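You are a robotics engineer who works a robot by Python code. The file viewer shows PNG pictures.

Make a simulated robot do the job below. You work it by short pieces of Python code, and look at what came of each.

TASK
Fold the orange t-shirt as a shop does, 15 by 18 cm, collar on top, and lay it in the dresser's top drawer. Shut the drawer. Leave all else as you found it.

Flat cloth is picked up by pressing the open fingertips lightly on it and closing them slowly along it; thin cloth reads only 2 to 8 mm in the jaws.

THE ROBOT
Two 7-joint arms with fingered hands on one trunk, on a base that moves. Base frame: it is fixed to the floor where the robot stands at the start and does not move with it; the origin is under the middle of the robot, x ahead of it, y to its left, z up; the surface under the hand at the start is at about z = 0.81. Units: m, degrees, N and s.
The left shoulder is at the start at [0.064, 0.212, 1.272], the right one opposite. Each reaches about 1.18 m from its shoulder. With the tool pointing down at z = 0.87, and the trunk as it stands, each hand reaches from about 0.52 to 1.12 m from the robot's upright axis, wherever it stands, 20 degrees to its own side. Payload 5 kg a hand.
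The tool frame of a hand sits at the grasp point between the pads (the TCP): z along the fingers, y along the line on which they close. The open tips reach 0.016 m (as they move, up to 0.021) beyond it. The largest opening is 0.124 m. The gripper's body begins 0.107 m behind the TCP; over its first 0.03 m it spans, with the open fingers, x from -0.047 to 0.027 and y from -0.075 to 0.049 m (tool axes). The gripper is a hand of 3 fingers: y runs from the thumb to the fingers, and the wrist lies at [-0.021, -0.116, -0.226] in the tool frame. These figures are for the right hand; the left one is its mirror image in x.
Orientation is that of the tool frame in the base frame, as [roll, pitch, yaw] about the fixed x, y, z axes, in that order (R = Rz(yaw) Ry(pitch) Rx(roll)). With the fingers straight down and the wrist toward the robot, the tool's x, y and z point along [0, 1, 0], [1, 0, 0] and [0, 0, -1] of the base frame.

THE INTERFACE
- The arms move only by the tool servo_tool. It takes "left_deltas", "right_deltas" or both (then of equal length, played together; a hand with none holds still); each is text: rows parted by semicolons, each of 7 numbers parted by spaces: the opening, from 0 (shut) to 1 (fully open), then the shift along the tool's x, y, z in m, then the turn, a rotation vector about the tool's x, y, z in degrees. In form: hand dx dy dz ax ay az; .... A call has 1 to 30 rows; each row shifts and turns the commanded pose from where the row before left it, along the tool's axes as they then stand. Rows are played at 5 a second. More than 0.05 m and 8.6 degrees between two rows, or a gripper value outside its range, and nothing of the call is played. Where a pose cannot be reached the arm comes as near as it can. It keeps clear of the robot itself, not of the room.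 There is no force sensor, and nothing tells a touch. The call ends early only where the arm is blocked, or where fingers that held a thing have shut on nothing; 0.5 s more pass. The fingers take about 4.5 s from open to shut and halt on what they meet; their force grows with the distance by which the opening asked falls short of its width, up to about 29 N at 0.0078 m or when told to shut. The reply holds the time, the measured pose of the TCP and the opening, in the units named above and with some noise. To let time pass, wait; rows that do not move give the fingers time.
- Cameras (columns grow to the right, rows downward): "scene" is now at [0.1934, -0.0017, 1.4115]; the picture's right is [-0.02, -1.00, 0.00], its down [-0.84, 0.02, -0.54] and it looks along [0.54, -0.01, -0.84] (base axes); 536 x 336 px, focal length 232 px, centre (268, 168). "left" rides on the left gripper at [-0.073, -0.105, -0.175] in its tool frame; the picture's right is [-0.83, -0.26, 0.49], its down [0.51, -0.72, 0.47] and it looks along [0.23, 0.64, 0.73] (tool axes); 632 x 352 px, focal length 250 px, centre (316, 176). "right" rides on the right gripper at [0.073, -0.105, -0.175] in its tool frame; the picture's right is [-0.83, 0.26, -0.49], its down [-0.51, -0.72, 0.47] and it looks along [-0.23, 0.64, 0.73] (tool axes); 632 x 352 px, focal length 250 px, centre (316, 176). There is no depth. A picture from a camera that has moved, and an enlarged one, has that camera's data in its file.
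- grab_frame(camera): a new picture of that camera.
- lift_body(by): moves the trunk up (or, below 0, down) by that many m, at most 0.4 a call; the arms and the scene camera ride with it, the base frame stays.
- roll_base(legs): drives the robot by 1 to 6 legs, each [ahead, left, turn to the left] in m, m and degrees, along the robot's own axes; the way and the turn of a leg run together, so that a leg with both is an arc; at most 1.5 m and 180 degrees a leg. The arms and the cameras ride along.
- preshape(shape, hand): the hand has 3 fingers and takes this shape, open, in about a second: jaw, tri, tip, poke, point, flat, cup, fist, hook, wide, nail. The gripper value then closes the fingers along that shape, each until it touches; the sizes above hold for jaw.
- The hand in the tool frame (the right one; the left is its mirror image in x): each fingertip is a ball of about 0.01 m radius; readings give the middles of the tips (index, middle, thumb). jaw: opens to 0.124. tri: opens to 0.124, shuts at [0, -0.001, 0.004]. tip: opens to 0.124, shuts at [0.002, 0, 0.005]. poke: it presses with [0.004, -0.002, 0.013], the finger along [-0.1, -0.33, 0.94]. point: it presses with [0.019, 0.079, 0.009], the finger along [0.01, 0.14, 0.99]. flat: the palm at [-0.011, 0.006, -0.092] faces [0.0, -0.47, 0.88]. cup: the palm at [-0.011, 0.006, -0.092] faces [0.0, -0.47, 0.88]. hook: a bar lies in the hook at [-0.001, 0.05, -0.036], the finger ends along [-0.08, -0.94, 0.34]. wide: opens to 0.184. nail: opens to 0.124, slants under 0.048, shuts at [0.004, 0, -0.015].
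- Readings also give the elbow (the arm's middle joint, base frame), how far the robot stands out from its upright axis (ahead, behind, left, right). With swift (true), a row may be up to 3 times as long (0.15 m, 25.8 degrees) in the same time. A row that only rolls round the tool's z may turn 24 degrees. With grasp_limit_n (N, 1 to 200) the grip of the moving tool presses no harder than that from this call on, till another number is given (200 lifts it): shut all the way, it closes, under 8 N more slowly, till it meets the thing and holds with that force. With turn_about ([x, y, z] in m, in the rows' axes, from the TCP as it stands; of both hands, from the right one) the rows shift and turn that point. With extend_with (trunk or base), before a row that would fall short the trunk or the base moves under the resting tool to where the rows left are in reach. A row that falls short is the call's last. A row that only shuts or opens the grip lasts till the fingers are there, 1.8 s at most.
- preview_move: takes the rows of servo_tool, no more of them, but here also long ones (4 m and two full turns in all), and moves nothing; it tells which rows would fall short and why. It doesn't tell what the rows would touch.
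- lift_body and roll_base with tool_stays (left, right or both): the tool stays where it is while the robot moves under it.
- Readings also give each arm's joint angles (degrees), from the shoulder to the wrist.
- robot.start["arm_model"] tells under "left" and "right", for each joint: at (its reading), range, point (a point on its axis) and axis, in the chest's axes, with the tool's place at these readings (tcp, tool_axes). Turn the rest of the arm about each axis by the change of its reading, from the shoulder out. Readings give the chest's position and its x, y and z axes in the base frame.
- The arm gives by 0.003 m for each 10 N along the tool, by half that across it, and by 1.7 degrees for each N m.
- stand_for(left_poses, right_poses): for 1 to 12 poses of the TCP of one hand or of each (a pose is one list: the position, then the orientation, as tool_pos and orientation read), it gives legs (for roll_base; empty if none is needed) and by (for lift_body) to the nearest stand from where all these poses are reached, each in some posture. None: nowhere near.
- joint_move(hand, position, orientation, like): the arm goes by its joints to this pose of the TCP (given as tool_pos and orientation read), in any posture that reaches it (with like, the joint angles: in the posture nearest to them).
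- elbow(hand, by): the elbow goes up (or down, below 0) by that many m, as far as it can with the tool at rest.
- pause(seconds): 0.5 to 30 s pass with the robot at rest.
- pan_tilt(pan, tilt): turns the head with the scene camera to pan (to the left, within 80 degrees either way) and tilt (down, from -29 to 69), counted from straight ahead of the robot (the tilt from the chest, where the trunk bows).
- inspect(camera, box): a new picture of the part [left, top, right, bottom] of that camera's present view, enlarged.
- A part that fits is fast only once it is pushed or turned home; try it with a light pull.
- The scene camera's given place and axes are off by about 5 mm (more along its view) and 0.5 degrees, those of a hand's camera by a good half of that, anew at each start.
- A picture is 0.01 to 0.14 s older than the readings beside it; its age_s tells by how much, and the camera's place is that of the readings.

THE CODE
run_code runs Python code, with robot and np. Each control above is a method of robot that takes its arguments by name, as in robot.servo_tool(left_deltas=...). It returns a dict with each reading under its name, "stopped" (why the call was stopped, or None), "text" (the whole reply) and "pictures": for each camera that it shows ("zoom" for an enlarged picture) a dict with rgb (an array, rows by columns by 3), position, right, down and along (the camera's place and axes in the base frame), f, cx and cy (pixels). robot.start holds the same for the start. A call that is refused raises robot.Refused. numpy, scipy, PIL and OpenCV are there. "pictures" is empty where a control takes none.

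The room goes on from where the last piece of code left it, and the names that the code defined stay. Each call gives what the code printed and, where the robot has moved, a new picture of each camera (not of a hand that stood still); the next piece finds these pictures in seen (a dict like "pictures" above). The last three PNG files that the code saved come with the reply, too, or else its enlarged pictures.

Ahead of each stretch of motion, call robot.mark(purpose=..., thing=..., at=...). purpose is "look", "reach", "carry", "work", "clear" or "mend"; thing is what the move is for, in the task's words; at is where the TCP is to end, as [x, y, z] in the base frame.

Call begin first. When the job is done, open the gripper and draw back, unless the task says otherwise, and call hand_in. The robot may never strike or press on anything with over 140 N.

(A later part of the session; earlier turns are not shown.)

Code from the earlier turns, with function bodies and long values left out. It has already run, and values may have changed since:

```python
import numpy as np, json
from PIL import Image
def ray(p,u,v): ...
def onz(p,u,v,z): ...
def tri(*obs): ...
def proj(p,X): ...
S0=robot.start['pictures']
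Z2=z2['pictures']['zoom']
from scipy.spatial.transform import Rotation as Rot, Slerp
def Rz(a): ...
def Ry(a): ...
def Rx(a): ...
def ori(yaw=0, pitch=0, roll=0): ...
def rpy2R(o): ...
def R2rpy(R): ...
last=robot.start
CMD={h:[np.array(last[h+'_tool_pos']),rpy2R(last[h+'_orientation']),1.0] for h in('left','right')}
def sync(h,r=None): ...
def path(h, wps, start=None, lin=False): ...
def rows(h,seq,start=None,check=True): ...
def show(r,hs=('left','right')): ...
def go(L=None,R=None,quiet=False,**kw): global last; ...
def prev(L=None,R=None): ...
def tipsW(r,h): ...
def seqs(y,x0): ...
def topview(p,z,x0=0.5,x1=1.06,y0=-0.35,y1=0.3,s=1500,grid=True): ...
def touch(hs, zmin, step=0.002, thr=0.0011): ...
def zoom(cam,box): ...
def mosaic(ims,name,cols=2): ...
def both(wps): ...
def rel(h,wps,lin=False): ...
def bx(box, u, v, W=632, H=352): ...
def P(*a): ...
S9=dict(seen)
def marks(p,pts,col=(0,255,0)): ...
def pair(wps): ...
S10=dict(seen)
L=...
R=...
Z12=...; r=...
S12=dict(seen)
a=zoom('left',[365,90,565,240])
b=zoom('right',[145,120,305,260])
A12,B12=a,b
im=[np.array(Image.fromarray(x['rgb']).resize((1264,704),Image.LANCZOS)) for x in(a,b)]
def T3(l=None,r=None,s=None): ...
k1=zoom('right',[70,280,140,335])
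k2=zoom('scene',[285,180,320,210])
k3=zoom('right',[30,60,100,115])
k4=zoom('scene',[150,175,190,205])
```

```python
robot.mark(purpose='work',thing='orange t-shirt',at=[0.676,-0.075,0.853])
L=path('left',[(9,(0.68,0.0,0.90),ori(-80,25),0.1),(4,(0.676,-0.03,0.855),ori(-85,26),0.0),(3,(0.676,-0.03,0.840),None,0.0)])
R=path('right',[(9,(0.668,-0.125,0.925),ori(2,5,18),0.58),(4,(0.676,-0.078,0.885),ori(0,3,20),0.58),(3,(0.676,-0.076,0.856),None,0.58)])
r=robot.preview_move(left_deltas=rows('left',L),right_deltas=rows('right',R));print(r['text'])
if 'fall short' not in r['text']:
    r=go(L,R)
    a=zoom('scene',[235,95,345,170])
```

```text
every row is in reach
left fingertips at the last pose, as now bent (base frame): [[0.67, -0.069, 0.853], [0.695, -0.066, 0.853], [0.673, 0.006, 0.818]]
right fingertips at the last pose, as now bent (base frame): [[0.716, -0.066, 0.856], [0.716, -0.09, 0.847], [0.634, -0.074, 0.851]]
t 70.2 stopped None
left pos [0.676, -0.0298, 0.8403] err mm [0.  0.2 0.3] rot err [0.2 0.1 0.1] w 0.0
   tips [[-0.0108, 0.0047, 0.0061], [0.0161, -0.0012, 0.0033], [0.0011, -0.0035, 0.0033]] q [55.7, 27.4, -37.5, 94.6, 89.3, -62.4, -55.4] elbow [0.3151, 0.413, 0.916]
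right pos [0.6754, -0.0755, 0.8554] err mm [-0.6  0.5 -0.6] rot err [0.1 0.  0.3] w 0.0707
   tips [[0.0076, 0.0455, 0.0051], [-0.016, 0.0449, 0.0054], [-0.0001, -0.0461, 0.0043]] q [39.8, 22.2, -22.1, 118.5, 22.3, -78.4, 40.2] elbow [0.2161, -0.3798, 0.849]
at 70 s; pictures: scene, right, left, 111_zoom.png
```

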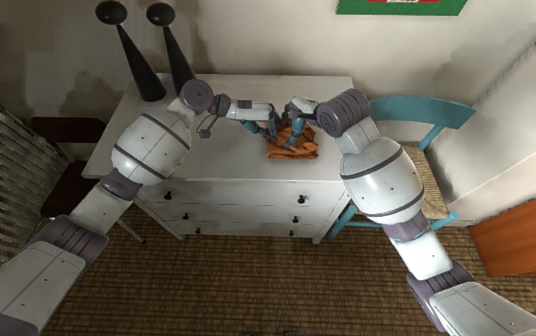

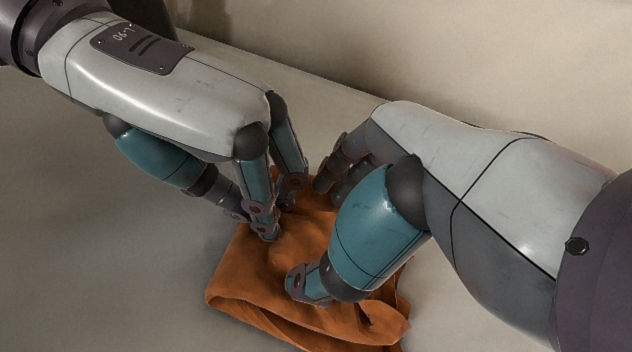

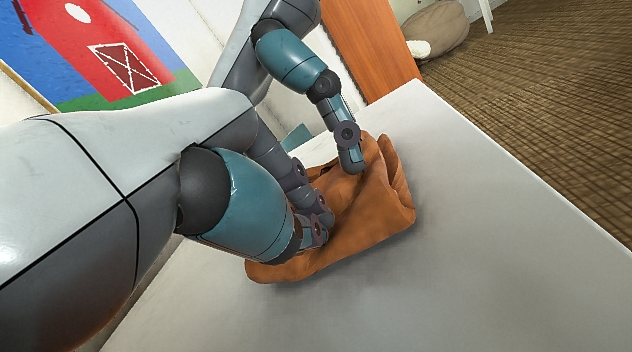

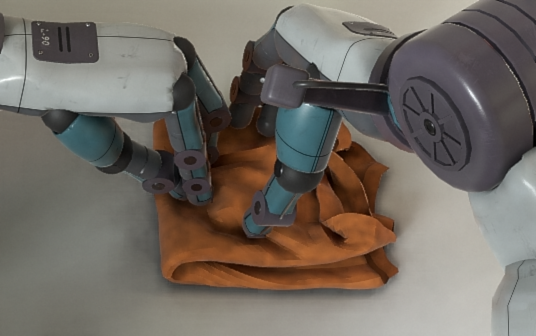

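```python
robot.mark(purpose='work',thing='orange t-shirt',at=[0.676,-0.21,0.87])
r=go(L=path('left',[(2,(0.676,-0.03,0.834),None,None)]))
touch(('left',),0.828,step=0.002,thr=0.0012)
R=path('right',[(5,(0.678,-0.115,0.845),None,0.62),(6,(0.678,-0.165,0.840),None,0.62),(3,(0.678,-0.195,0.848),None,0.62),(4,(0.67,-0.235,0.90),ori(0,8,12),0.62)])
r=go(R=R)
a=zoom('scene',[245,105,335,165])
```

```text
t 71.1 stopped None
left pos [0.6754, -0.0299, 0.8354] err mm [-0.6  0.1  1.4] rot err [0.2 0.  0. ] w 0.0
   tips [[-0.009, 0.0054, 0.0068], [0.0169, -0.0015, 0.0025], [0.0015, -0.0038, 0.0022]] q [55.4, 27.3, -37.5, 94.2, 89.3, -62.3, -56.0] elbow [0.313, 0.4119, 0.9138]
t 75.2 stopped None
right pos [0.6695, -0.2351, 0.8997] err mm [-0.5 -0.1 -0.3] rot err [-0.1  0.1 -0.2] w 0.0768
   tips [[0.008, 0.0479, 0.005], [-0.0168, 0.0488, 0.0046], [0.0003, -0.0502, 0.0029]] q [35.9, 35.6, -11.3, 123.5, 29.3, -77.0, 34.6] elbow [0.178, -0.4851, 0.894]
at 75 s; pictures: scene, right, left, 115_zoom.png
```

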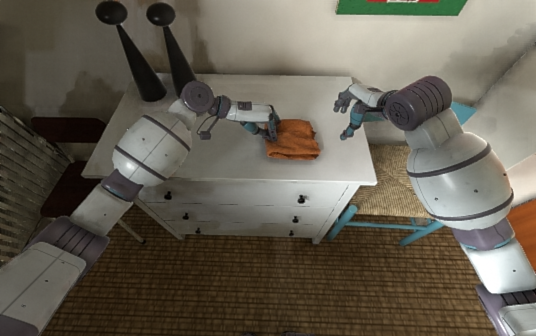

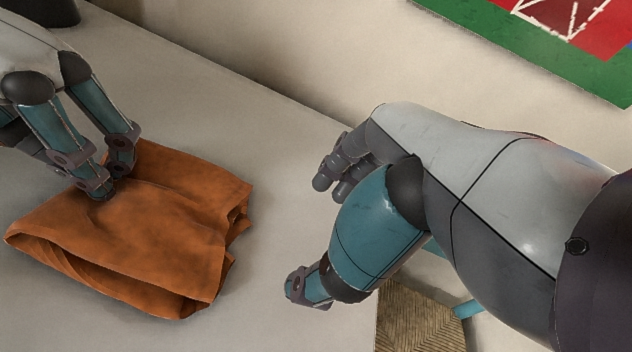

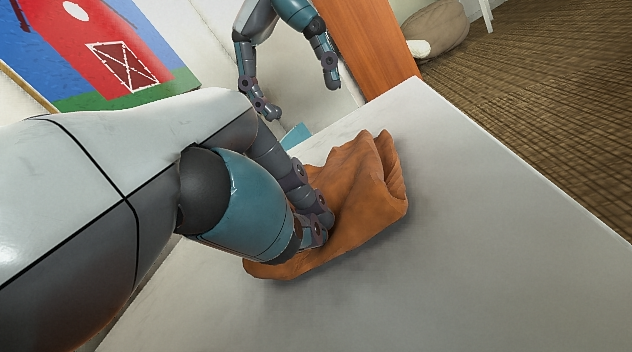

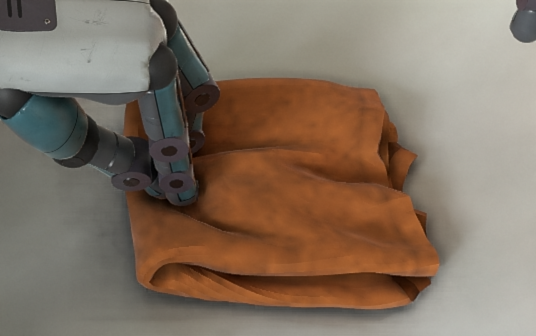

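```python
S13=dict(seen);Z13=a
Image.fromarray(topview(a,0.828,0.55,0.85,-0.25,0.1,2200)).save('a.png')
print(onz(S9['right'],25,232,0.05),onz(S10['left'],575,172,0.05),onz(S0['scene'],270,332,0.05))
print(last['stands out'],last['chest position'],last['trunk travel left (down, up)'],last['robot x, y, heading'])
def pose(p,Q): return [float(v) for v in p]+R2rpy(Q)
def knobR(pitch,roll): # fingers toward +x, sloping down by (90-pitch); roll about the tool's z
    return ori(-3,pitch)@Rot.from_euler('z',roll,degrees=True).as_matrix()
for pitch,roll in((90,0),(75,0),(70,90),(70,-90),(90,180)):
    Q=knobR(pitch,roll)
    print(pitch,roll,'y axis',np.round(Q[:,1],2),'wrist R',np.round(Q@[-0.021,-0.116,-0.226],2))
    s=robot.stand_for(right_poses=[pose((0.54,-0.129,0.66),Q),pose((0.24,-0.113,0.66),Q)]);print('   R',s['text'][:200])
    s=robot.stand_for(left_poses=[pose((0.567,0.345,0.66),Q),pose((0.267,0.36,0.66),Q)]);print('   L',s['text'][:200])
s=robot.stand_for(left_poses=[pose((0.72,-0.02,0.83),ori(-90,30)),pose((0.72,-0.03,1.0),ori(-90,0)),pose((0.45,0.15,1.0),ori(-90,0)),pose((0.45,0.0,0.62),ori(-90,-20))],
 right_poses=[pose((0.62,-0.02,0.83),ori(90,-25)),pose((0.62,-0.03,1.0),ori(90,0)),pose((0.35,0.15,1.0),ori(90,0)),pose((0.35,0.0,0.62),ori(90,25))]);print(s['text'])
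```

```text
[0.1215 0.1271 0.05  ] [ 0.1082 -0.1163  0.05  ] [ 0.1236 -0.0097  0.05  ]
[0.75, 0.26, 0.51, 0.58] [0.0451, -0.0002, 1.2803] [-0.464, 0.1] [-0.0034, 0.0, -0.1]
90 0 y axis [ 0. -0.  1.] wrist R [-0.23 -0.01 -0.12]
   R legs: [[0.0, 0.15, 0.0]]
by: -0.1
   L legs: []
by: -0.1
75 0 y axis [ 0.26 -0.01  0.97] wrist R [-0.25 -0.01 -0.05]
   R legs: [[-0.075, 0.075, 0.0]]
by: 0.0
   L legs: []
by: 0.0
70 90 y axis [-0.05 -1.    0.  ] wrist R [-0.21  0.13  0.06]
   R legs: [[-0.15, 0.075, 0.0]]
by: 0.0
   L legs: []
by: 0.0
70 -90 y axis [0.05 1.   0.  ] wrist R [-0.21 -0.11  0.1 ]
   R legs: []
by: 0.0
   L legs: [[0.0, -0.075, 0.0]]
by: 0.0
90 180 y axis [-0. -0. -1.] wrist R [-0.22  0.03  0.12]
   R legs: []
by: 0.0
   L legs: []
by: 0.0
legs: []
by: 0.0
at 75 s; pictures: scene, a.png
```

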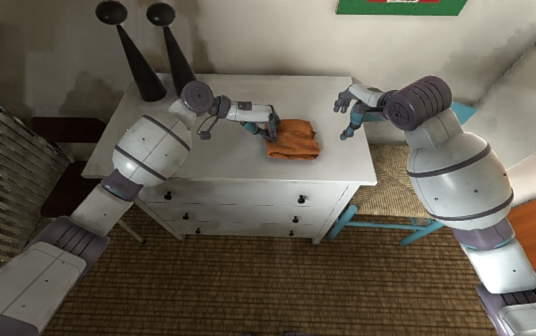

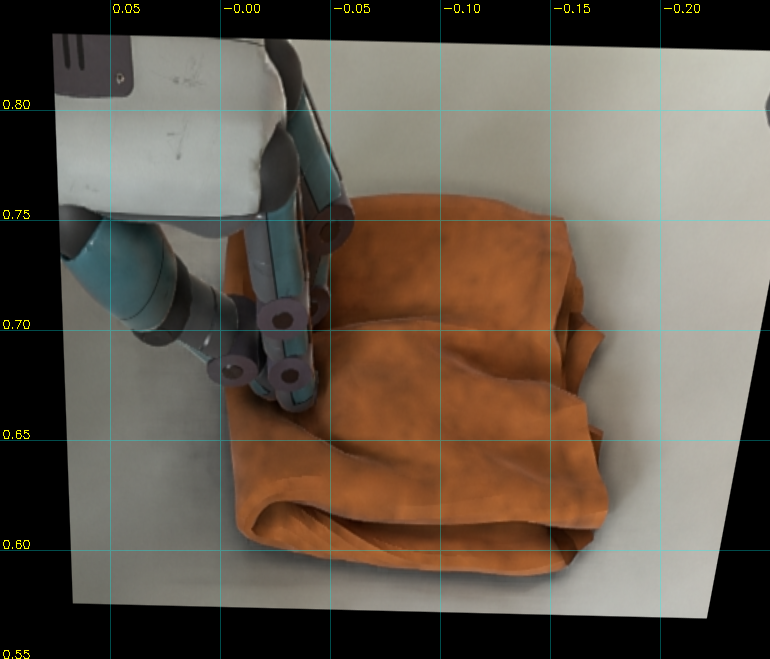

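```python
QK=knobR(78,90)
ax=np.array([np.cos(np.radians(-3)),np.sin(np.radians(-3)),0])
KL=np.array([0.559,0.345,0.659])
pre=KL-ax*0.045+[0,0,0.006]
Qm=Slerp([0,1],Rot.from_matrix([CMD['left'][1],QK]))
L=path('left',[(4,(0.672,-0.015,0.885),None,0.1),(9,(0.55,0.22,0.90),Qm(0.4).as_matrix(),0.45),(6,(0.475,0.335,0.80),Qm(0.8).as_matrix(),0.5),(6,pre-ax*0.025+[0,0,0.008],QK,0.5),(3,pre,QK,0.5)])
chk=L+[(KL+ax*0.008,QK,0.5),(KL-ax*0.15,QK,0.5)]
robot.preview_move(left_deltas=rows('left',L))
r=prev(L=chk)
r2=prev(L=L[3::4]+[(KL+ax*0.008,QK,0.5),(KL-ax*0.15,QK,0.5),(KL-ax*0.25,QK,0.5),(KL-ax*0.32,QK,0.5)])
if 'fall short' not in r['text'] and 'fall short' not in r2['text']:
    robot.mark(purpose='reach',thing="dresser's top drawer",at=[0.567,0.345,0.657])
    r=go(L)
```

```text
left hand would fall short: row 25, 26, 27, 28, 29, 30 (row 25: joint 7 at its end (1 is at the shoulder); short by 0.007 m and 2.0 degrees; another posture of the arm reaches the last pose; with extend_with the robot looks for a place from which the rows are in reach)
left fingertips at the last pose, as now bent (base frame): [[0.412, 0.347, 0.65], [0.415, 0.354, 0.676], [0.412, 0.356, 0.66]]
left hand would fall short: row 7, 8, 9, 10, 11 (row 7: joint 7 at its end (1 is at the shoulder); short by 0.017 m and 1.0 degrees; another posture of the arm reaches the last pose; with extend_with the robot looks for a place from which the rows are in reach)
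left fingertips at the last pose, as now bent (base frame): [[0.242, 0.356, 0.65], [0.245, 0.363, 0.676], [0.242, 0.365, 0.66]]
at 75 s; pictures: scene
```

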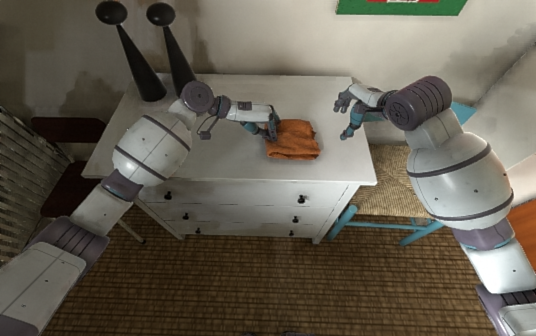

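```python
def trial(pitch,roll,mid,verbose=False):
    Q=knobR(pitch,roll)
    Qb=Slerp([0,1],Rot.from_matrix([mid,Q]))
    L=path('left',[(3,(0.672,-0.015,0.88),ori(-78,26),0.1),(10,(0.57,0.22,0.90),mid,0.45),(6,(0.48,0.335,0.80),Qb(0.5).as_matrix(),0.5),(6,pre-ax*0.025+[0,0,0.008],Q,0.5),(3,pre,Q,0.5)])
    a=L[1::2]+[(KL+ax*0.008,Q,0.5)]+[(KL-ax*d,Q,0.5) for d in(0.05,0.1,0.15,0.2,0.25,0.3,0.34)]
    t=robot.preview_move(left_deltas=rows('left',a,check=False))['text'].split('\n')[0]
    print(pitch,roll,t[:230]);return L,Q
for pitch,roll in((75,0),(65,0),(75,45),(70,90),(60,90)):
    for mid in(ori(-15,40),):
        trial(pitch,roll,mid)
trial(60,90,Qm(0.4).as_matrix())
```

```text
75 0 every row is in reach
65 0 every row is in reach
75 45 every row is in reach
70 90 every row is in reach
60 90 every row is in reach
60 90 every row is in reach
at 75 s; pictures: scene
```

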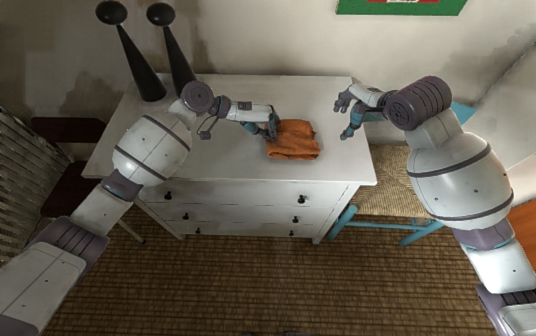

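```python
def direct(pitch):
    Q=knobR(pitch,90);Qm=Slerp([0,1],Rot.from_matrix([CMD['left'][1],Q]))
    pre=KL-Q[:,2]*0.045
    L=path('left',[(4,(0.672,-0.015,0.885),None,0.1),(9,(0.555,0.22,0.90),Qm(0.4).as_matrix(),0.45),(6,(0.48,0.335,0.80),Qm(0.8).as_matrix(),0.5),(5,pre-Q[:,2]*0.025,Q,0.5),(3,pre,Q,0.5)])
    a=L[0::2]+[(KL+ax*0.008,Q,0.5)]+[(KL-ax*d,Q,0.5) for d in(0.05,0.1,0.15,0.2,0.25,0.3,0.34)]
    t=robot.preview_move(left_deltas=rows('left',a,check=False))['text'].split('\n')[0]
    print(pitch,t[:200]);return L,Q,'fall short' not in t
res={p:direct(p) for p in(70,66,62)}
pk=66 if res[70][2] and res[66][2] else 62
L,QK,ok=res[pk]
r=robot.preview_move(left_deltas=rows('left',L));print(pk,r['text'][:100])
if ok and 'fall short' not in r['text']:
    robot.mark(purpose='reach',thing="dresser's top drawer",at=[0.567,0.345,0.657])
    r=go(L)
```

```text
70 left hand would fall short: row 19, 20, 21, 22 (row 19: the arm would meet the robot's body; short by 0.006 m and 0.0 degrees; another posture of the arm reaches the last pose; with extend_with the ro
66 left hand would fall short: row 21, 22 (row 21: joint 7 at its end (1 is at the shoulder); short by 0.03 m and 0.0 degrees; another posture of the arm reaches the last pose; with extend_with the robot
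62 left hand would fall short: row 22 (row 22: joint 7 at its end (1 is at the shoulder); short by 0.006 m and 0.0 degrees; another posture of the arm reaches the last pose; with extend_with the robot lo
62 every row is in reach
left fingertips at the last pose, as now bent (base frame): [[0.519, 0.342, 0.
at 75 s; pictures: scene
```

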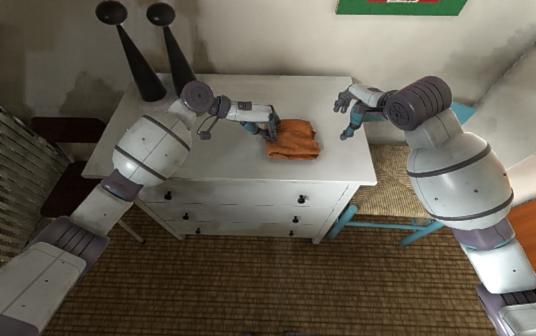

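```python
def via(pitch,roll):
    Q=knobR(pitch,roll);mid=ori(-25,38)
    Qb=Slerp([0,1],Rot.from_matrix([mid,Q]))
    pre=KL-ax*0.045
    L=path('left',[(3,(0.672,-0.018,0.875),ori(-78,26),0.1),(10,(0.575,0.22,0.905),mid,0.42),(6,(0.48,0.335,0.81),Qb(0.5).as_matrix(),0.42),(6,pre-ax*0.025+[0,0,0.008],Q,0.42),(3,pre,Q,0.42)])
    a=L[1::2]+[(KL+ax*0.008,Q,0.5)]+[(KL-ax*d,Q,0.5) for d in(0.05,0.1,0.15,0.2,0.25,0.3,0.35)]
    t=robot.preview_move(left_deltas=rows('left',a,check=False))['text'].split('\n')[0]
    print(pitch,roll,t[:200]);return L,Q,'fall short' not in t
for key in((85,45),(80,45),(75,45)):
    L,QK,ok=via(*key)
    if ok: break
r=robot.preview_move(left_deltas=rows('left',L));print(key,r['text'][:100])
if ok and 'fall short' not in r['text']:
    robot.mark(purpose='reach',thing="dresser's top drawer",at=[0.563,0.345,0.659])
    r=go(L)
```

```text
85 45 every row is in reach
(85, 45) every row is in reach
left fingertips at the last pose, as now bent (base frame): [[0.519, 0.337, 0.
t 81.3 stopped None
left pos [0.5136, 0.3474, 0.659] err mm [-0.5  0.   0. ] rot err [0.1 0.2 0.1] w 0.0508
   tips [[-0.0089, 0.035, 0.0046], [0.0164, 0.0359, 0.005], [-0.0006, -0.0359, 0.0028]] q [2.4, 37.1, -15.3, 83.0, 11.3, 60.0, -30.1] elbow [-0.048, 0.4931, 0.8999]
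at 81 s; pictures: scene, left
```

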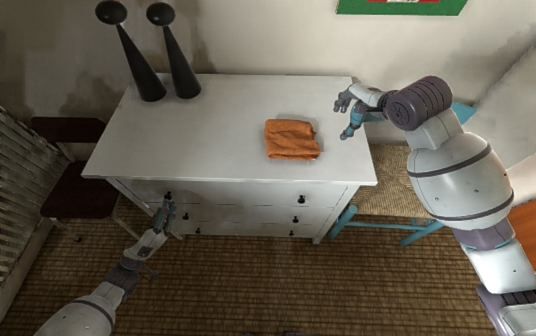

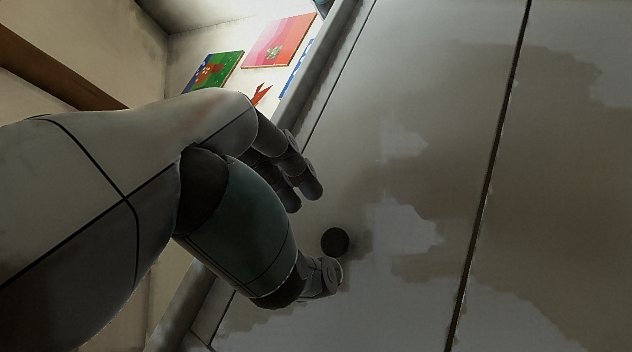

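```python
S14=dict(seen)
a=zoom('left',[280,180,385,300]);b=zoom('scene',[140,180,200,235]);c=zoom('scene',[245,105,335,165]);Z14=c
X,e=tri((S14['left'],335,242),(S14['scene'],168.2,196.5));print(X,e)
X2,e=tri((S14['left'],335,242),(S0['left'],311.5,193));print(X2,e)
def br(p,g=2.0):
    q=dict(p);q['rgb']=np.clip(p['rgb'].astype(float)*g,0,255).astype('u1');return q
mosaic([marks(br(a),[KL]+list(tipsW(last,'left'))),marks(br(b),[KL]+list(tipsW(last,'left'))),c],'b.png')
```

```text
[0.5595 0.3464 0.6574] [0.0003675871327645301, 0.00036758713276450024]
[0.5607 0.3462 0.6579] [0.00041287272417312067, 0.00041287272417330113]
at 81 s; pictures: b.png
```

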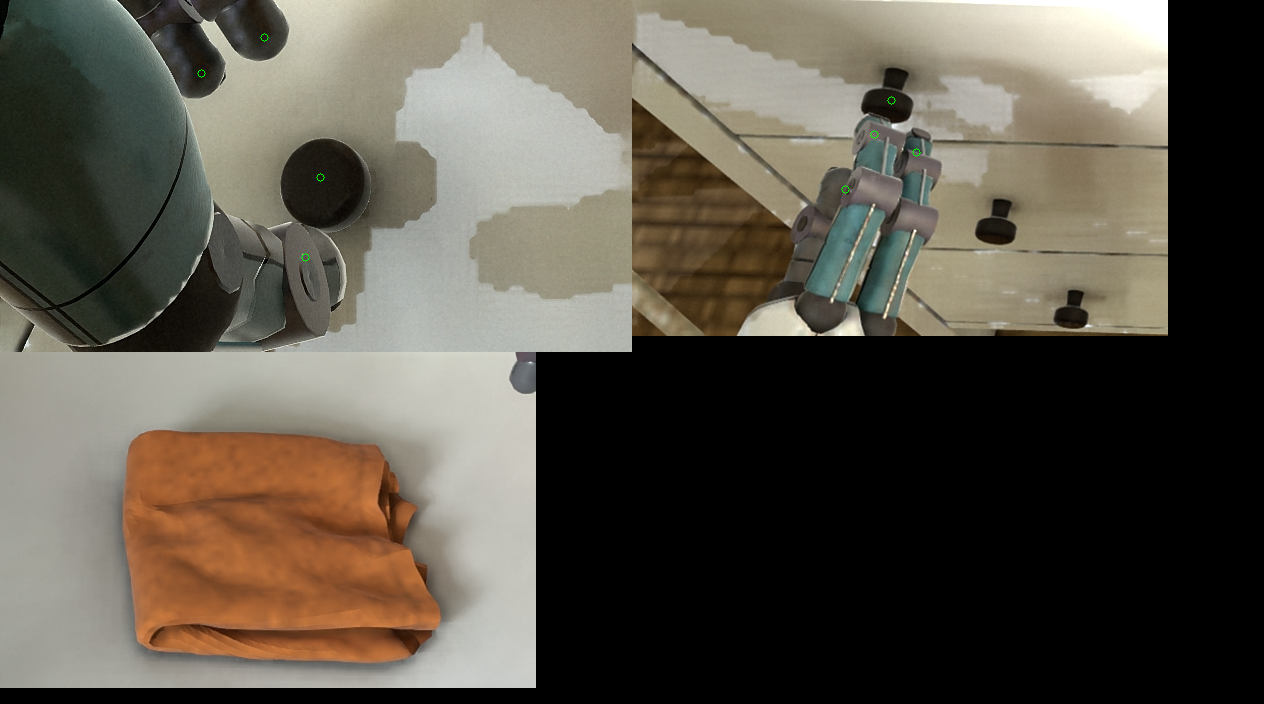

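```python
KL=np.array([0.560,0.346,0.658])
G=KL+ax*0.005-QK[:,0]*0.002
robot.mark(purpose='reach',thing="dresser's top drawer",at=[float(v) for v in G])
L=path('left',[(4,G-ax*0.008,QK,0.42),(2,G,QK,0.40),(6,G,QK,0.05),(2,G,QK,0.0)],lin=True)
r=go(L)
mosaic([br(zoom('left',[260,160,385,290])),br(zoom('scene',[140,175,200,230]))],'b.png')
```

```text
t 85.4 stopped None
left pos [0.5638, 0.3467, 0.653] err mm [-1.   2.4 -3.6] rot err [0.2 0.5 0.1] w 0.0203
   tips [[-0.0082, 0.0151, 0.0025], [0.0157, 0.0143, 0.0012], [0.0005, -0.0185, 0.0021]] q [8.7, 36.0, -17.0, 78.8, 10.2, 58.4, -27.9] elbow [-0.009, 0.4841, 0.8839]
at 85 s; pictures: scene, left, b.png
```

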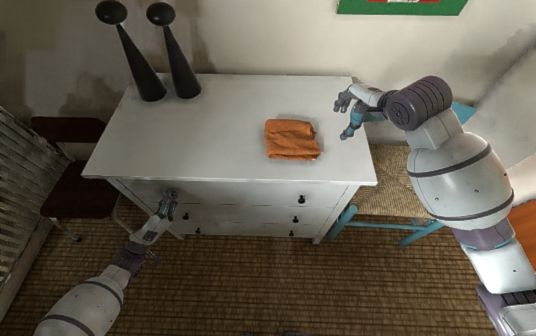

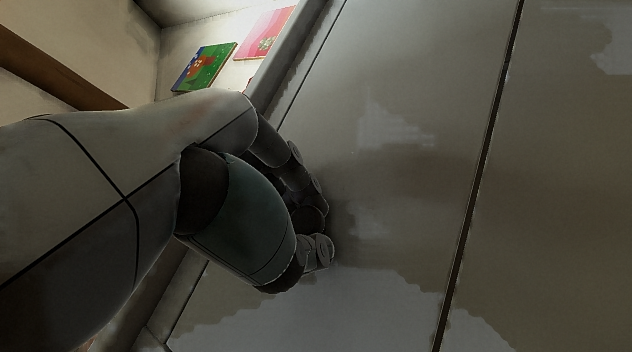

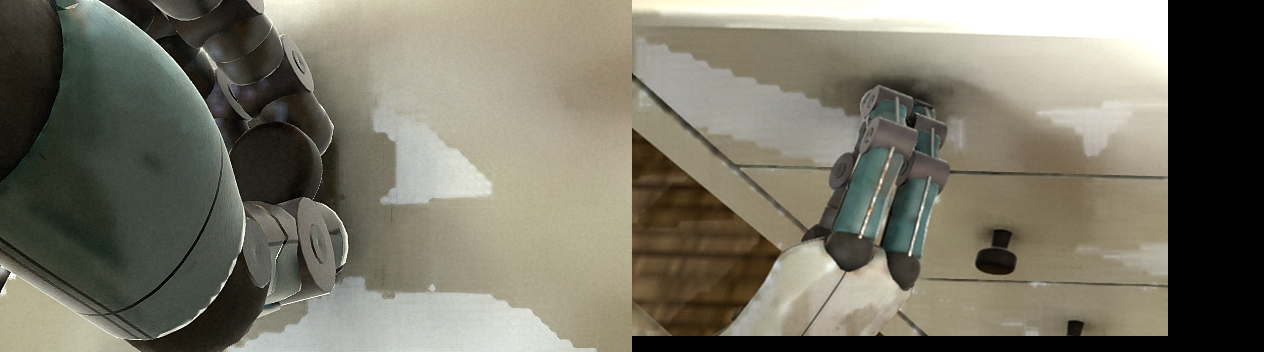

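```python
ax=np.array([np.cos(np.radians(-2.8)),np.sin(np.radians(-2.8)),0])
G0=G+[0,0.002,-0.003]
robot.mark(purpose='work',thing="dresser's top drawer",at=[float(v) for v in G0-ax*0.30])
L=path('left',[(2,G0-ax*0.008,None,0.0),(3,G0-ax*0.04,None,0.0),(7,G0-ax*0.15,None,0.0)],lin=True)
r=go(L)
```

```text
t 88.2 stopped None
left pos [0.4223, 0.3562, 0.652] err mm [ 7.3  2.5 -1.6] rot err [0.3 0.5 0.4] w 0.0184
   tips [[-0.0082, 0.0177, 0.0041], [0.0154, 0.015, 0.0017], [0.0005, -0.0185, 0.0021]] q [-7.6, 37.8, -12.7, 86.0, 11.9, 65.3, -33.1] elbow [-0.1091, 0.499, 0.9279]
at 88 s; pictures: scene, left
```

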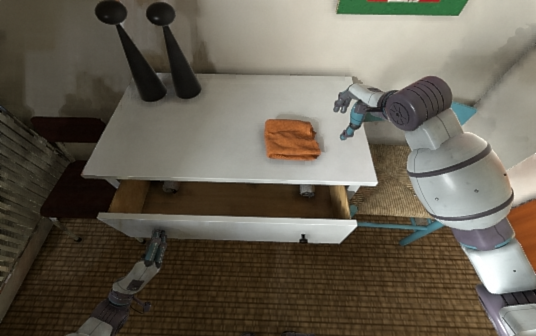

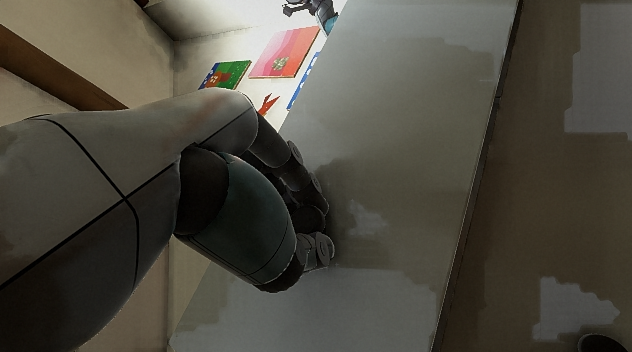

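```python
G1=G0+[0,0.002,-0.001]
L=path('left',[(7,G1-ax*0.26+[0,0.001,0],None,0.0),(4,G1-ax*0.298+[0,0.001,0],None,0.0)],lin=True)
r=go(L)
```

```text
t 90.8 stopped None
left pos [0.2749, 0.3656, 0.6517] err mm [ 7.7  1.7 -0.9] rot err [0.3 0.4 0.4] w 0.0184
   tips [[-0.0082, 0.0177, 0.0041], [0.0154, 0.015, 0.0017], [0.0, -0.0176, 0.004]] q [-21.9, 37.8, -10.0, 87.7, 11.4, 75.8, -37.6] elbow [-0.187, 0.4998, 0.982]
at 91 s; pictures: scene, left
```

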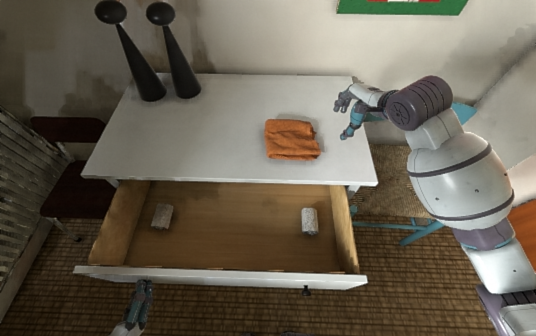

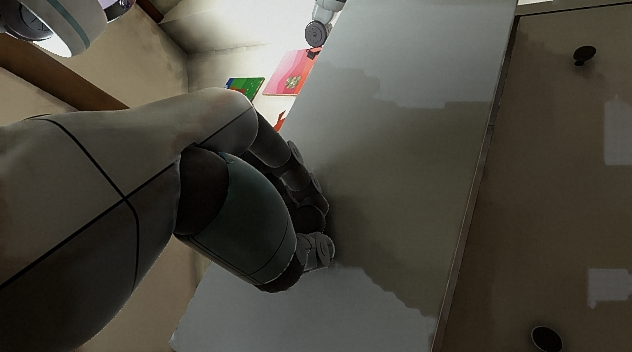

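```python
S15=dict(seen)
a=zoom('scene',[65,170,215,300]);b=zoom('scene',[255,170,385,300])
DA,DB=a,b
Image.fromarray(br(a,1.6)['rgb']).resize((1072,672),Image.LANCZOS).save('a.png')
Image.fromarray(br(b,1.3)['rgb']).resize((1072,672),Image.LANCZOS).save('b.png')
```

```text
at 91 s; pictures: a.png, b.png
```

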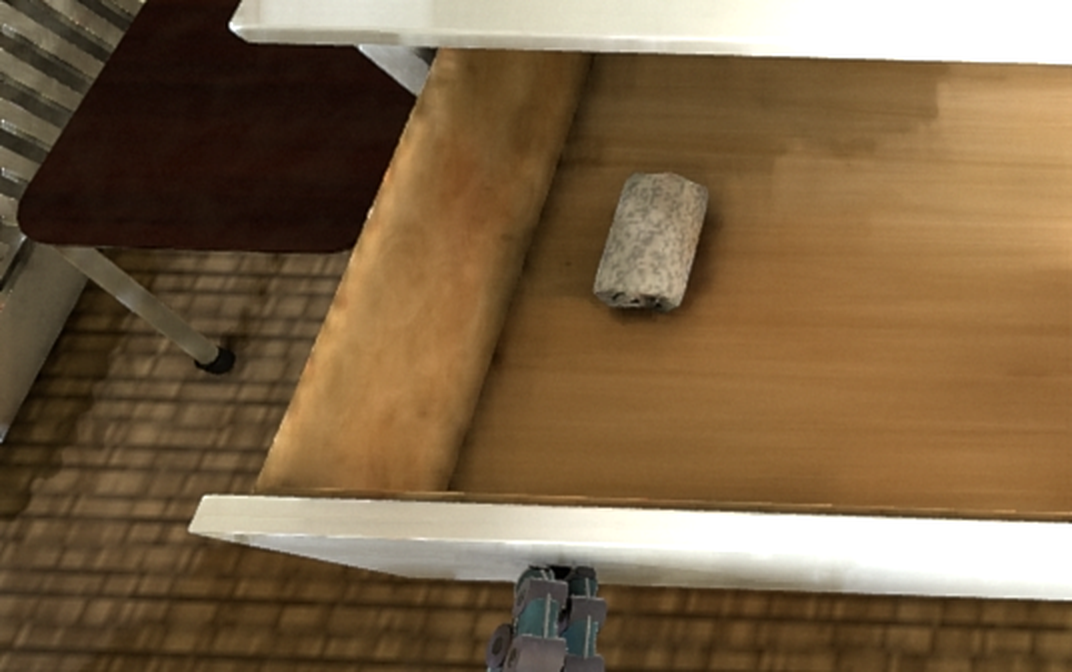

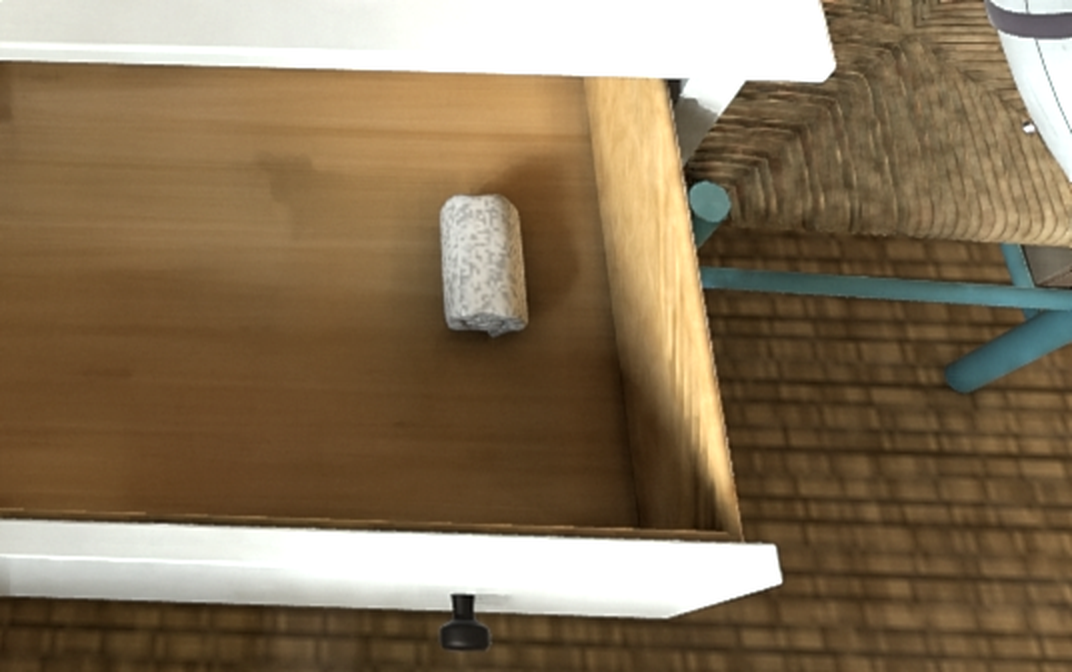

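```python
ay=np.array([-ax[1],ax[0],0])
def onplane(p,u,v,n,c):
    o,d=ray(p,u,v);return o+d*(c-n@o)/(n@d)
face=ax@np.array([0.2749,0.3656,0])+0.024
print('front top L',onplane(DA,189/2,531/2,ax,face),'bottom L',onplane(DA,410/2,577/2,ax,face))
print('front top R',onplane(DB,781/2,583/2,ax,face),'bottom R',onplane(DB,668/2,617/2,ax,face))
zt=onplane(DA,189/2,531/2,ax,face)[2]
print('inner top edge',onz(DA,205/2,495/2,zt),onz(DB,775/2,545/2,zt))
for zs in(zt-0.01,zt-0.02,zt-0.03):
    wl=onz(DA,272/2,487/2,zs);wr=onz(DB,728/2,531/2,zs)
    print(zs,'walls',wl,wr,'floor',onplane(DA,448/2,488/2,ay,ay@wl),onplane(DA,594/2,57/2,ay,ay@wl),onplane(DB,640/2,526/2,ay,ay@wr),onplane(DB,584/2,78/2,ay,ay@wr))
for n,p,uv in(('sockL',DA,(650,240)),('sockL r',DA,(707,190)),('sockR',DB,(483,262)),('sockR l',DB,(441,230))): print(n,onz(p,uv[0]/2,uv[1]/2,0.61))
print('top edge',onz(DA,1000/2,45/2,0.8135),onz(DB,300/2,50/2,0.8135))
Image.fromarray(topview(Z14,0.828,0.55,0.85,-0.25,0.1,2200)).save('a.png')
Image.fromarray(topview(S15['scene'],0.59,0.2,0.75,-0.35,0.6,1100)).save('b.png')
```

```text
front top L [0.3077 0.5453 0.7021] bottom L [0.3075 0.5408 0.4936]
front top R [ 0.2667 -0.2939  0.6591] bottom R [ 0.2669 -0.2902  0.4471]
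inner top edge [0.326  0.5442 0.7021] [ 0.2811 -0.2786  0.7021]
0.6921295667886042 walls [0.3312 0.516  0.6921] [ 0.29   -0.2583  0.6921] floor [0.3593 0.5147 0.5242] [0.7011 0.498  0.5231] [ 0.3168 -0.2596  0.5224] [ 0.6593 -0.2764  0.5295]
0.6821295667886041 walls [0.3331 0.5232 0.6821] [ 0.2913 -0.2619  0.6821] floor [0.3616 0.5218 0.5118] [0.7082 0.5049 0.5108] [ 0.3185 -0.2632  0.51  ] [ 0.6658 -0.2802  0.5173]
0.6721295667886041 walls [0.335  0.5304 0.6721] [ 0.2926 -0.2655  0.6721] floor [0.3639 0.529  0.4995] [0.7152 0.5118 0.4984] [ 0.3202 -0.2668  0.4976] [ 0.6722 -0.284   0.505 ]
sockL [0.5037 0.3741 0.61  ]
sockL r [0.5403 0.3416 0.61  ]
sockR [ 0.4752 -0.1575  0.61  ]
sockR l [ 0.4991 -0.1308  0.61  ]
top edge [0.5381 0.1039 0.8135] [ 0.5317 -0.0281  0.8135]
at 91 s; pictures: a.png, b.png
```

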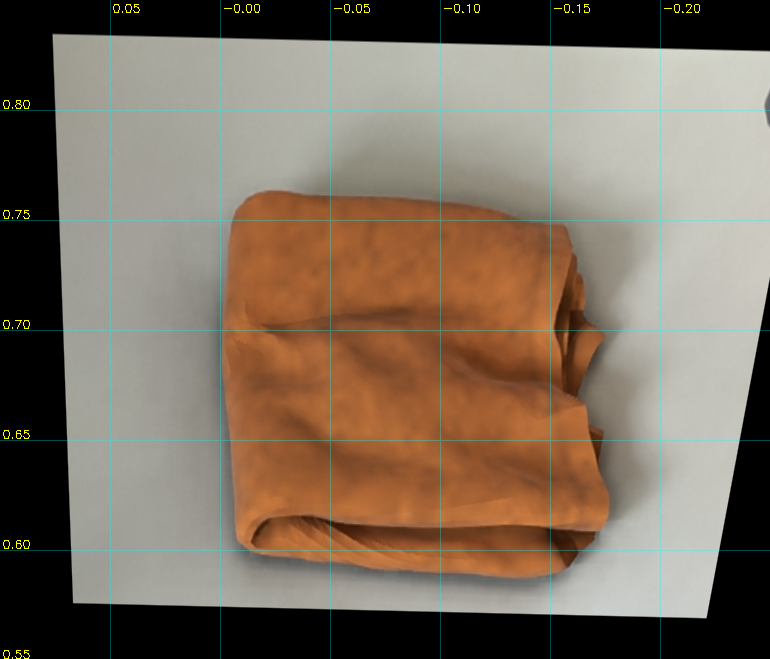

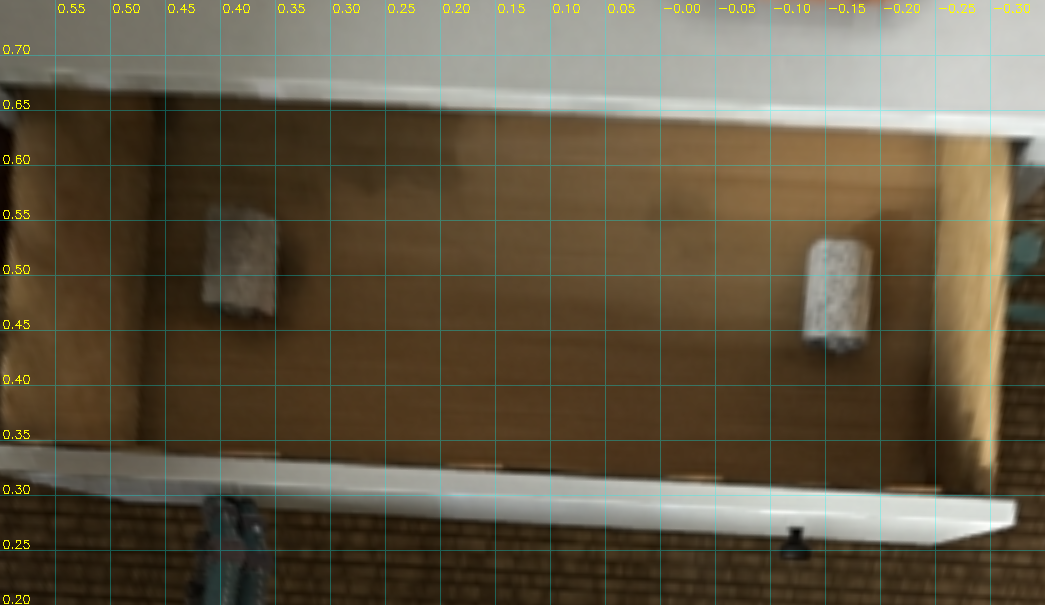

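```python
robot.mark(purpose='work',thing="dresser's top drawer",at=[float(v) for v in CMD['left'][0]-ax*0.033])
for i in range(3):
    r=go(path('left',[(1,CMD['left'][0]-ax*0.011,None,0.0)]),quiet=True)
    e=(np.array(r['left_tool_pos'])-CMD['left'][0])@ax
    print(r['left_tool_pos'],round(e*1000,1),r['left_width'])
    if e>0.011 or r['stopped']: break
GK=np.array(r['left_tool_pos'])
print(r['stands out'])
```

```text
[0.2637, 0.3661, 0.6519] 7.4 0.0182
[0.2602, 0.3666, 0.6517] 14.9 0.0178
[0.75, 0.29, 0.6, 0.58]
at 92 s; pictures: scene, left
```

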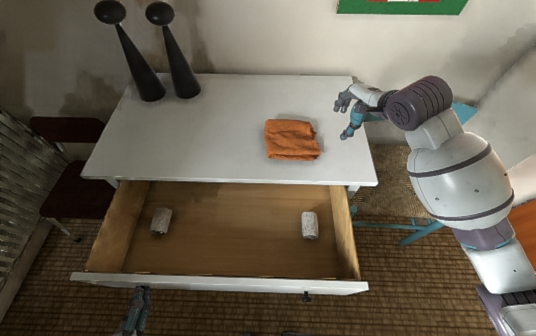

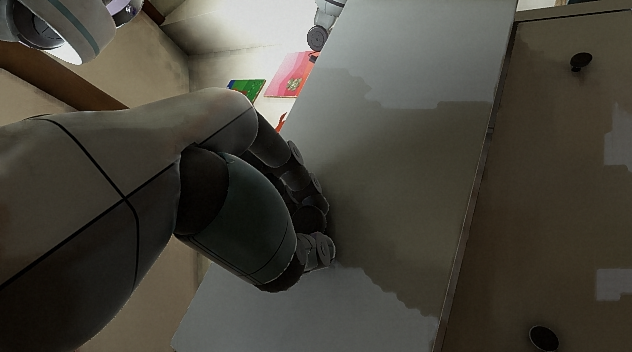

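```python
robot.mark(purpose='clear',thing="dresser's top drawer",at=[0.215,0.368,0.66])
p=GK+ax*0.001
L1=path('left',[(2,p,None,0.0),(7,p,None,0.36),(3,p-ax*0.045+[0,0,0.006],None,0.36)],lin=True)
st=list(L1[-1])
mid=ori(-25,42);Qb=Slerp([0,1],Rot.from_matrix([QK,mid]))
L2=path('left',[(6,(0.225,0.385,0.83),Qb(0.15).as_matrix(),0.33),(6,(0.41,0.35,0.885),Qb(0.55).as_matrix(),0.3),(6,(0.575,0.22,0.905),mid,0.285),(9,(0.623,0.0,0.90),ori(-86,11),0.285),(3,(0.623,-0.018,0.878),ori(-92,7.5),0.285)],start=st)
R2=path('right',[(14,(0.67,-0.235,0.90),None,0.45),(13,(0.718,-0.04,0.905),ori(82,-3),0.285),(3,(0.722,-0.014,0.878),ori(88,-5),0.285)])
r=go(L1)
r=robot.preview_move(left_deltas=rows('left',L2),right_deltas=rows('right',R2));print(r['text'])
if 'fall short' not in r['text']:
    robot.mark(purpose='reach',thing='orange t-shirt',at=[0.623,-0.02,0.833])
    r=go(L2,R2)
```

```text
t 95.9 stopped None
left pos [0.2146, 0.3682, 0.6595] err mm [-1.7 -0.5  1.8] rot err [0.2 0.3 0.2] w 0.0448
   tips [[-0.0074, 0.0318, 0.005], [0.015, 0.0322, 0.0054], [0.0005, -0.0333, 0.0026]] q [-27.5, 37.4, -8.7, 87.9, 10.6, 80.3, -38.8] elbow [-0.2161, 0.4981, 1.006]
every row is in reach
left fingertips at the last pose, as now bent (base frame): [[0.615, -0.049, 0.878], [0.638, -0.05, 0.878], [0.625, 0.015, 0.871]]
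right fingertips at the last pose, as now bent (base frame): [[0.716, 0.034, 0.868], [0.74, 0.033, 0.868], [0.72, -0.064, 0.878]]
t 102.6 stopped None
left pos [0.6233, -0.0171, 0.8789] err mm [0.3 0.9 0.9] rot err [-0.1  0.2  0.4] w 0.0361
   tips [[-0.0079, 0.0267, 0.0051], [0.0148, 0.028, 0.0048], [-0.0003, -0.0282, 0.0034]] q [59.3, 25.8, -37.6, 104.5, 75.2, -82.0, -42.0] elbow [0.3399, 0.3998, 0.9269]
right pos [0.7218, -0.0143, 0.8778] err mm [-0.2 -0.3 -0.2] rot err [-0.1  0.2 -0.2] w 0.0366
   tips [[0.0082, 0.0275, 0.0052], [-0.0153, 0.0277, 0.0047], [0.0002, -0.0275, 0.0026]] q [70.9, 22.8, -43.1, 89.8, 69.8, -87.1, -42.1] elbow [0.4089, -0.3739, 0.982]
at 103 s; pictures: scene, right, left
```

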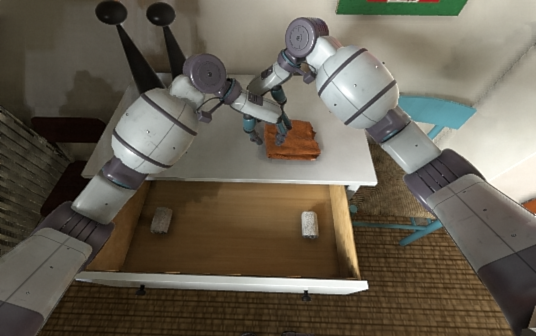

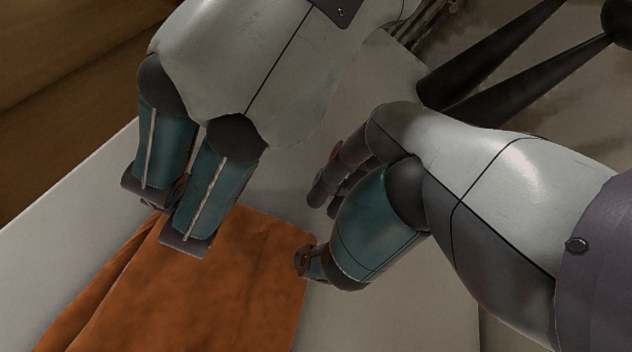

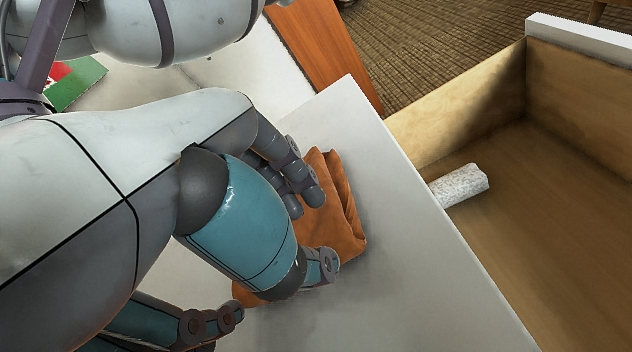

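```python
S16=dict(seen)
a=zoom('left',[230,130,420,320]);b=zoom('right',[130,160,380,352]);c=zoom('left',[480,0,632,150]);d=zoom('scene',[315,245,385,300])
pts=[(t[0],t[1],0.83) for h in('left','right') for t in tipsW(last,h)]
mosaic([marks(a,pts),marks(b,pts),c,br(d,1.4)],'b.png')
mosaic([topview(S16['left'],0.83,0.55,0.82,-0.2,0.1,2000),topview(S16['right'],0.83,0.55,0.82,-0.2,0.1,2000)],'c.png')
C16,D16=c,d
print('sock end',tri((S16['left'],483,177),(S16['scene'],310.5,236)))
print('front top corner',tri((S16['left'],525,19),(S16['scene'],366,281)))
print('wall top corner',tri((S16['left'],527,36),(S16['scene'],359,279)))
```

```text
sock end (array([ 0.4127, -0.1456,  0.6178]), [0.00814956886085816, 0.008149568860858183])
front top corner (array([ 0.2561, -0.2443,  0.7729]), [0.004126356145743439, 0.0041263561457433725])
wall top corner (array([ 0.2626, -0.2341,  0.7527]), [0.005262937112439621, 0.005262937112439664])
at 103 s; pictures: b.png, c.png
```

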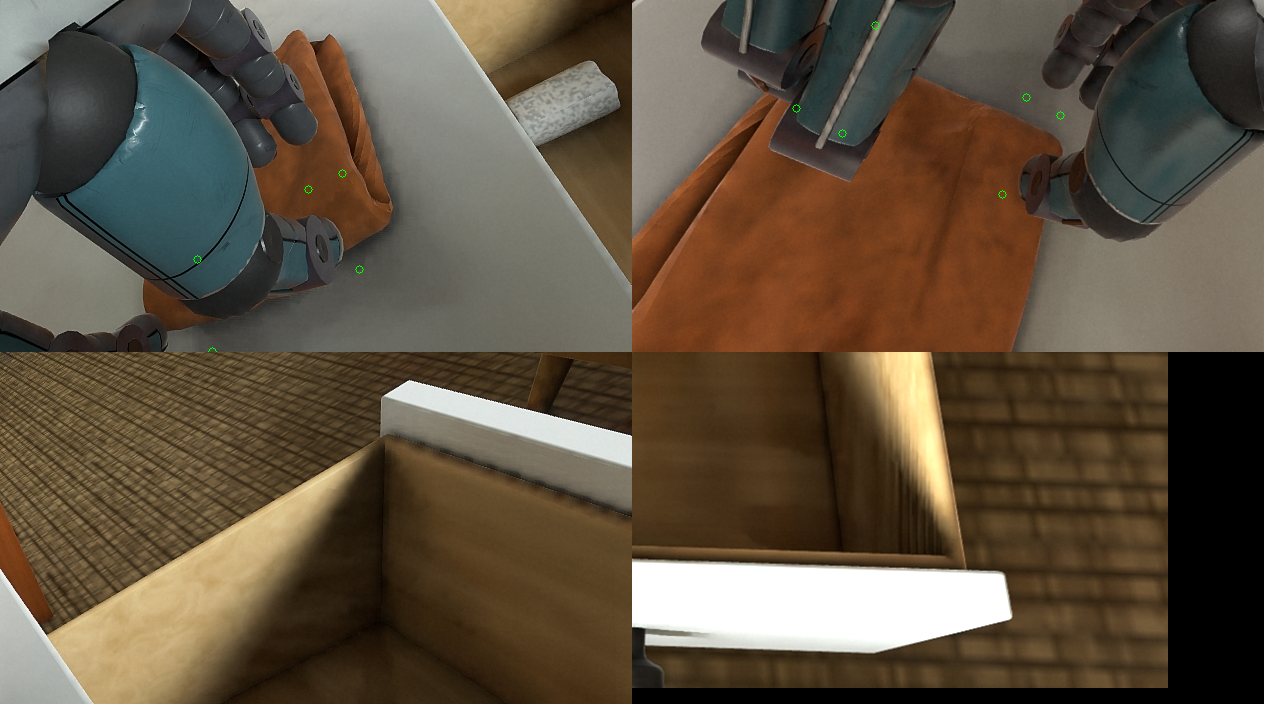

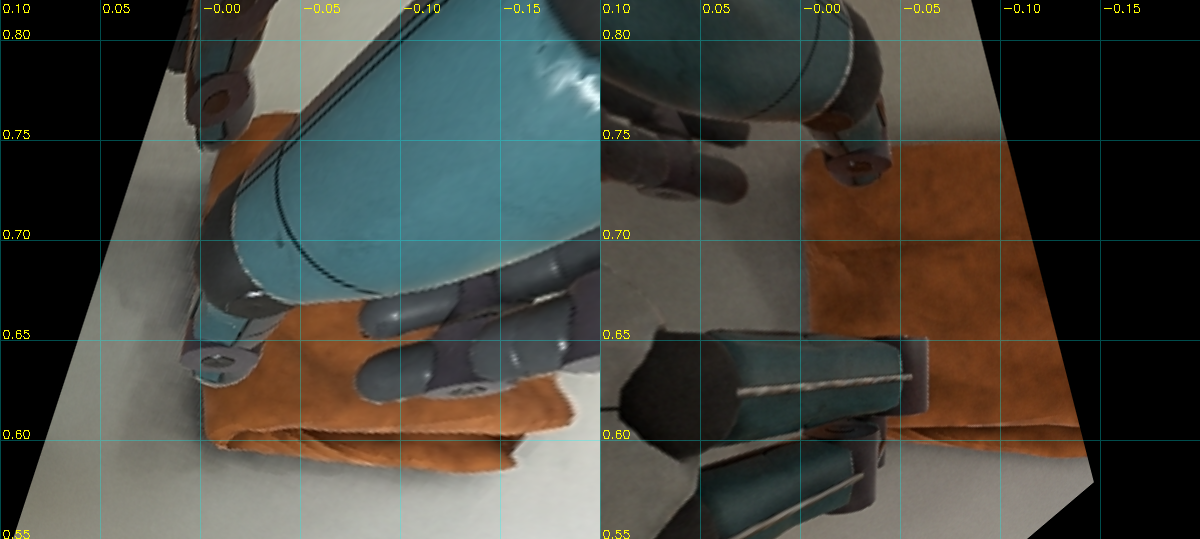

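```python
o,d=ray(C16,386,85);o2,d2=ray(C16,381,270)
for zt in(0.73,0.74,0.75):
    X=o+d*(zt-o[2])/d[2];t=np.linalg.norm((X-o2)[:2])/np.linalg.norm(d2[:2]);print(X,o2+d2*t)
robot.mark(purpose='reach',thing='orange t-shirt',at=[0.623,-0.03,0.832])
L=path('left',[(5,(0.623,-0.015,0.842),None,None),(2,(0.623,-0.015,0.834),None,None)])
R=path('right',[(5,(0.722,-0.014,0.842),None,None),(2,(0.722,-0.014,0.834),None,None)])
r=go(L,R)
touch(('left','right'),0.824,step=0.002,thr=0.0016)
show(last)
mosaic([zoom('left',[230,130,420,320]),zoom('right',[130,160,380,352])],'b.png')
```

```text
[ 0.2386 -0.2544  0.73  ] [ 0.239  -0.2547  0.5534]
[ 0.2488 -0.2425  0.74  ] [ 0.2492 -0.2428  0.5691]
[ 0.259  -0.2306  0.75  ] [ 0.2593 -0.2309  0.5848]
t 104.7 stopped None
left pos [0.6232, -0.0147, 0.8349] err mm [0.2 0.3 0.9] rot err [-0.1  0.2  0.4] w 0.0358
   tips [[-0.0095, 0.0269, 0.0045], [0.0149, 0.0272, 0.0054], [-0.0003, -0.0282, 0.0034]] q [56.6, 25.9, -38.5, 102.2, 74.1, -79.2, -45.7] elbow [0.3232, 0.4, 0.915]
right pos [0.722, -0.014, 0.8344] err mm [0.  0.  0.4] rot err [-0.2  0.1 -0.2] w 0.0344
   tips [[0.0082, 0.0275, 0.0052], [-0.0153, 0.0277, 0.0047], [0.0006, -0.0279, 0.0035]] q [68.7, 22.5, -44.1, 87.7, 68.3, -84.2, -44.7] elbow [0.3981, -0.3722, 0.9671]
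{'left': (np.float64(0.832), 0.8335, [[0.0276, 0.005], [0.0272, 0.0058], [-0.0282, 0.0034]]), 'right': (np.float64(0.832), 0.8331, [[0.0275, 0.0052], [0.0277, 0.0047], [-0.0283, 0.0038]])}
{'left': (np.float64(0.832), 0.8335, [[0.0261, 0.0052], [0.0279, 0.0047], [-0.0282, 0.0034]]), 'right': (np.float64(0.83), 0.8323, [[0.0275, 0.0052], [0.0277, 0.0047], [-0.0283, 0.0038]])}
t 106.2 stopped None
left pos [0.6228, -0.0146, 0.8335] err mm [-0.2  0.4  1.5] rot err [-0.2  0.1  0.4] w 0.0361
   tips [[-0.0092, 0.0261, 0.0052], [0.0145, 0.0279, 0.0047], [-0.0003, -0.0282, 0.0034]] q [56.5, 25.9, -38.5, 102.1, 74.1, -79.1, -45.9] elbow [0.323, 0.4011, 0.915]
right pos [0.722, -0.0136, 0.8323] err mm [0.  0.4 2.3] rot err [-0.4  0.  -0.2] w 0.0374
   tips [[0.0082, 0.0275, 0.0052], [-0.0153, 0.0277, 0.0047], [0.0002, -0.0283, 0.0038]] q [68.6, 22.4, -44.2, 87.5, 68.1, -84.1, -44.7] elbow [0.3981, -0.371, 0.9672]
at 106 s; pictures: scene, right, left, b.png
```

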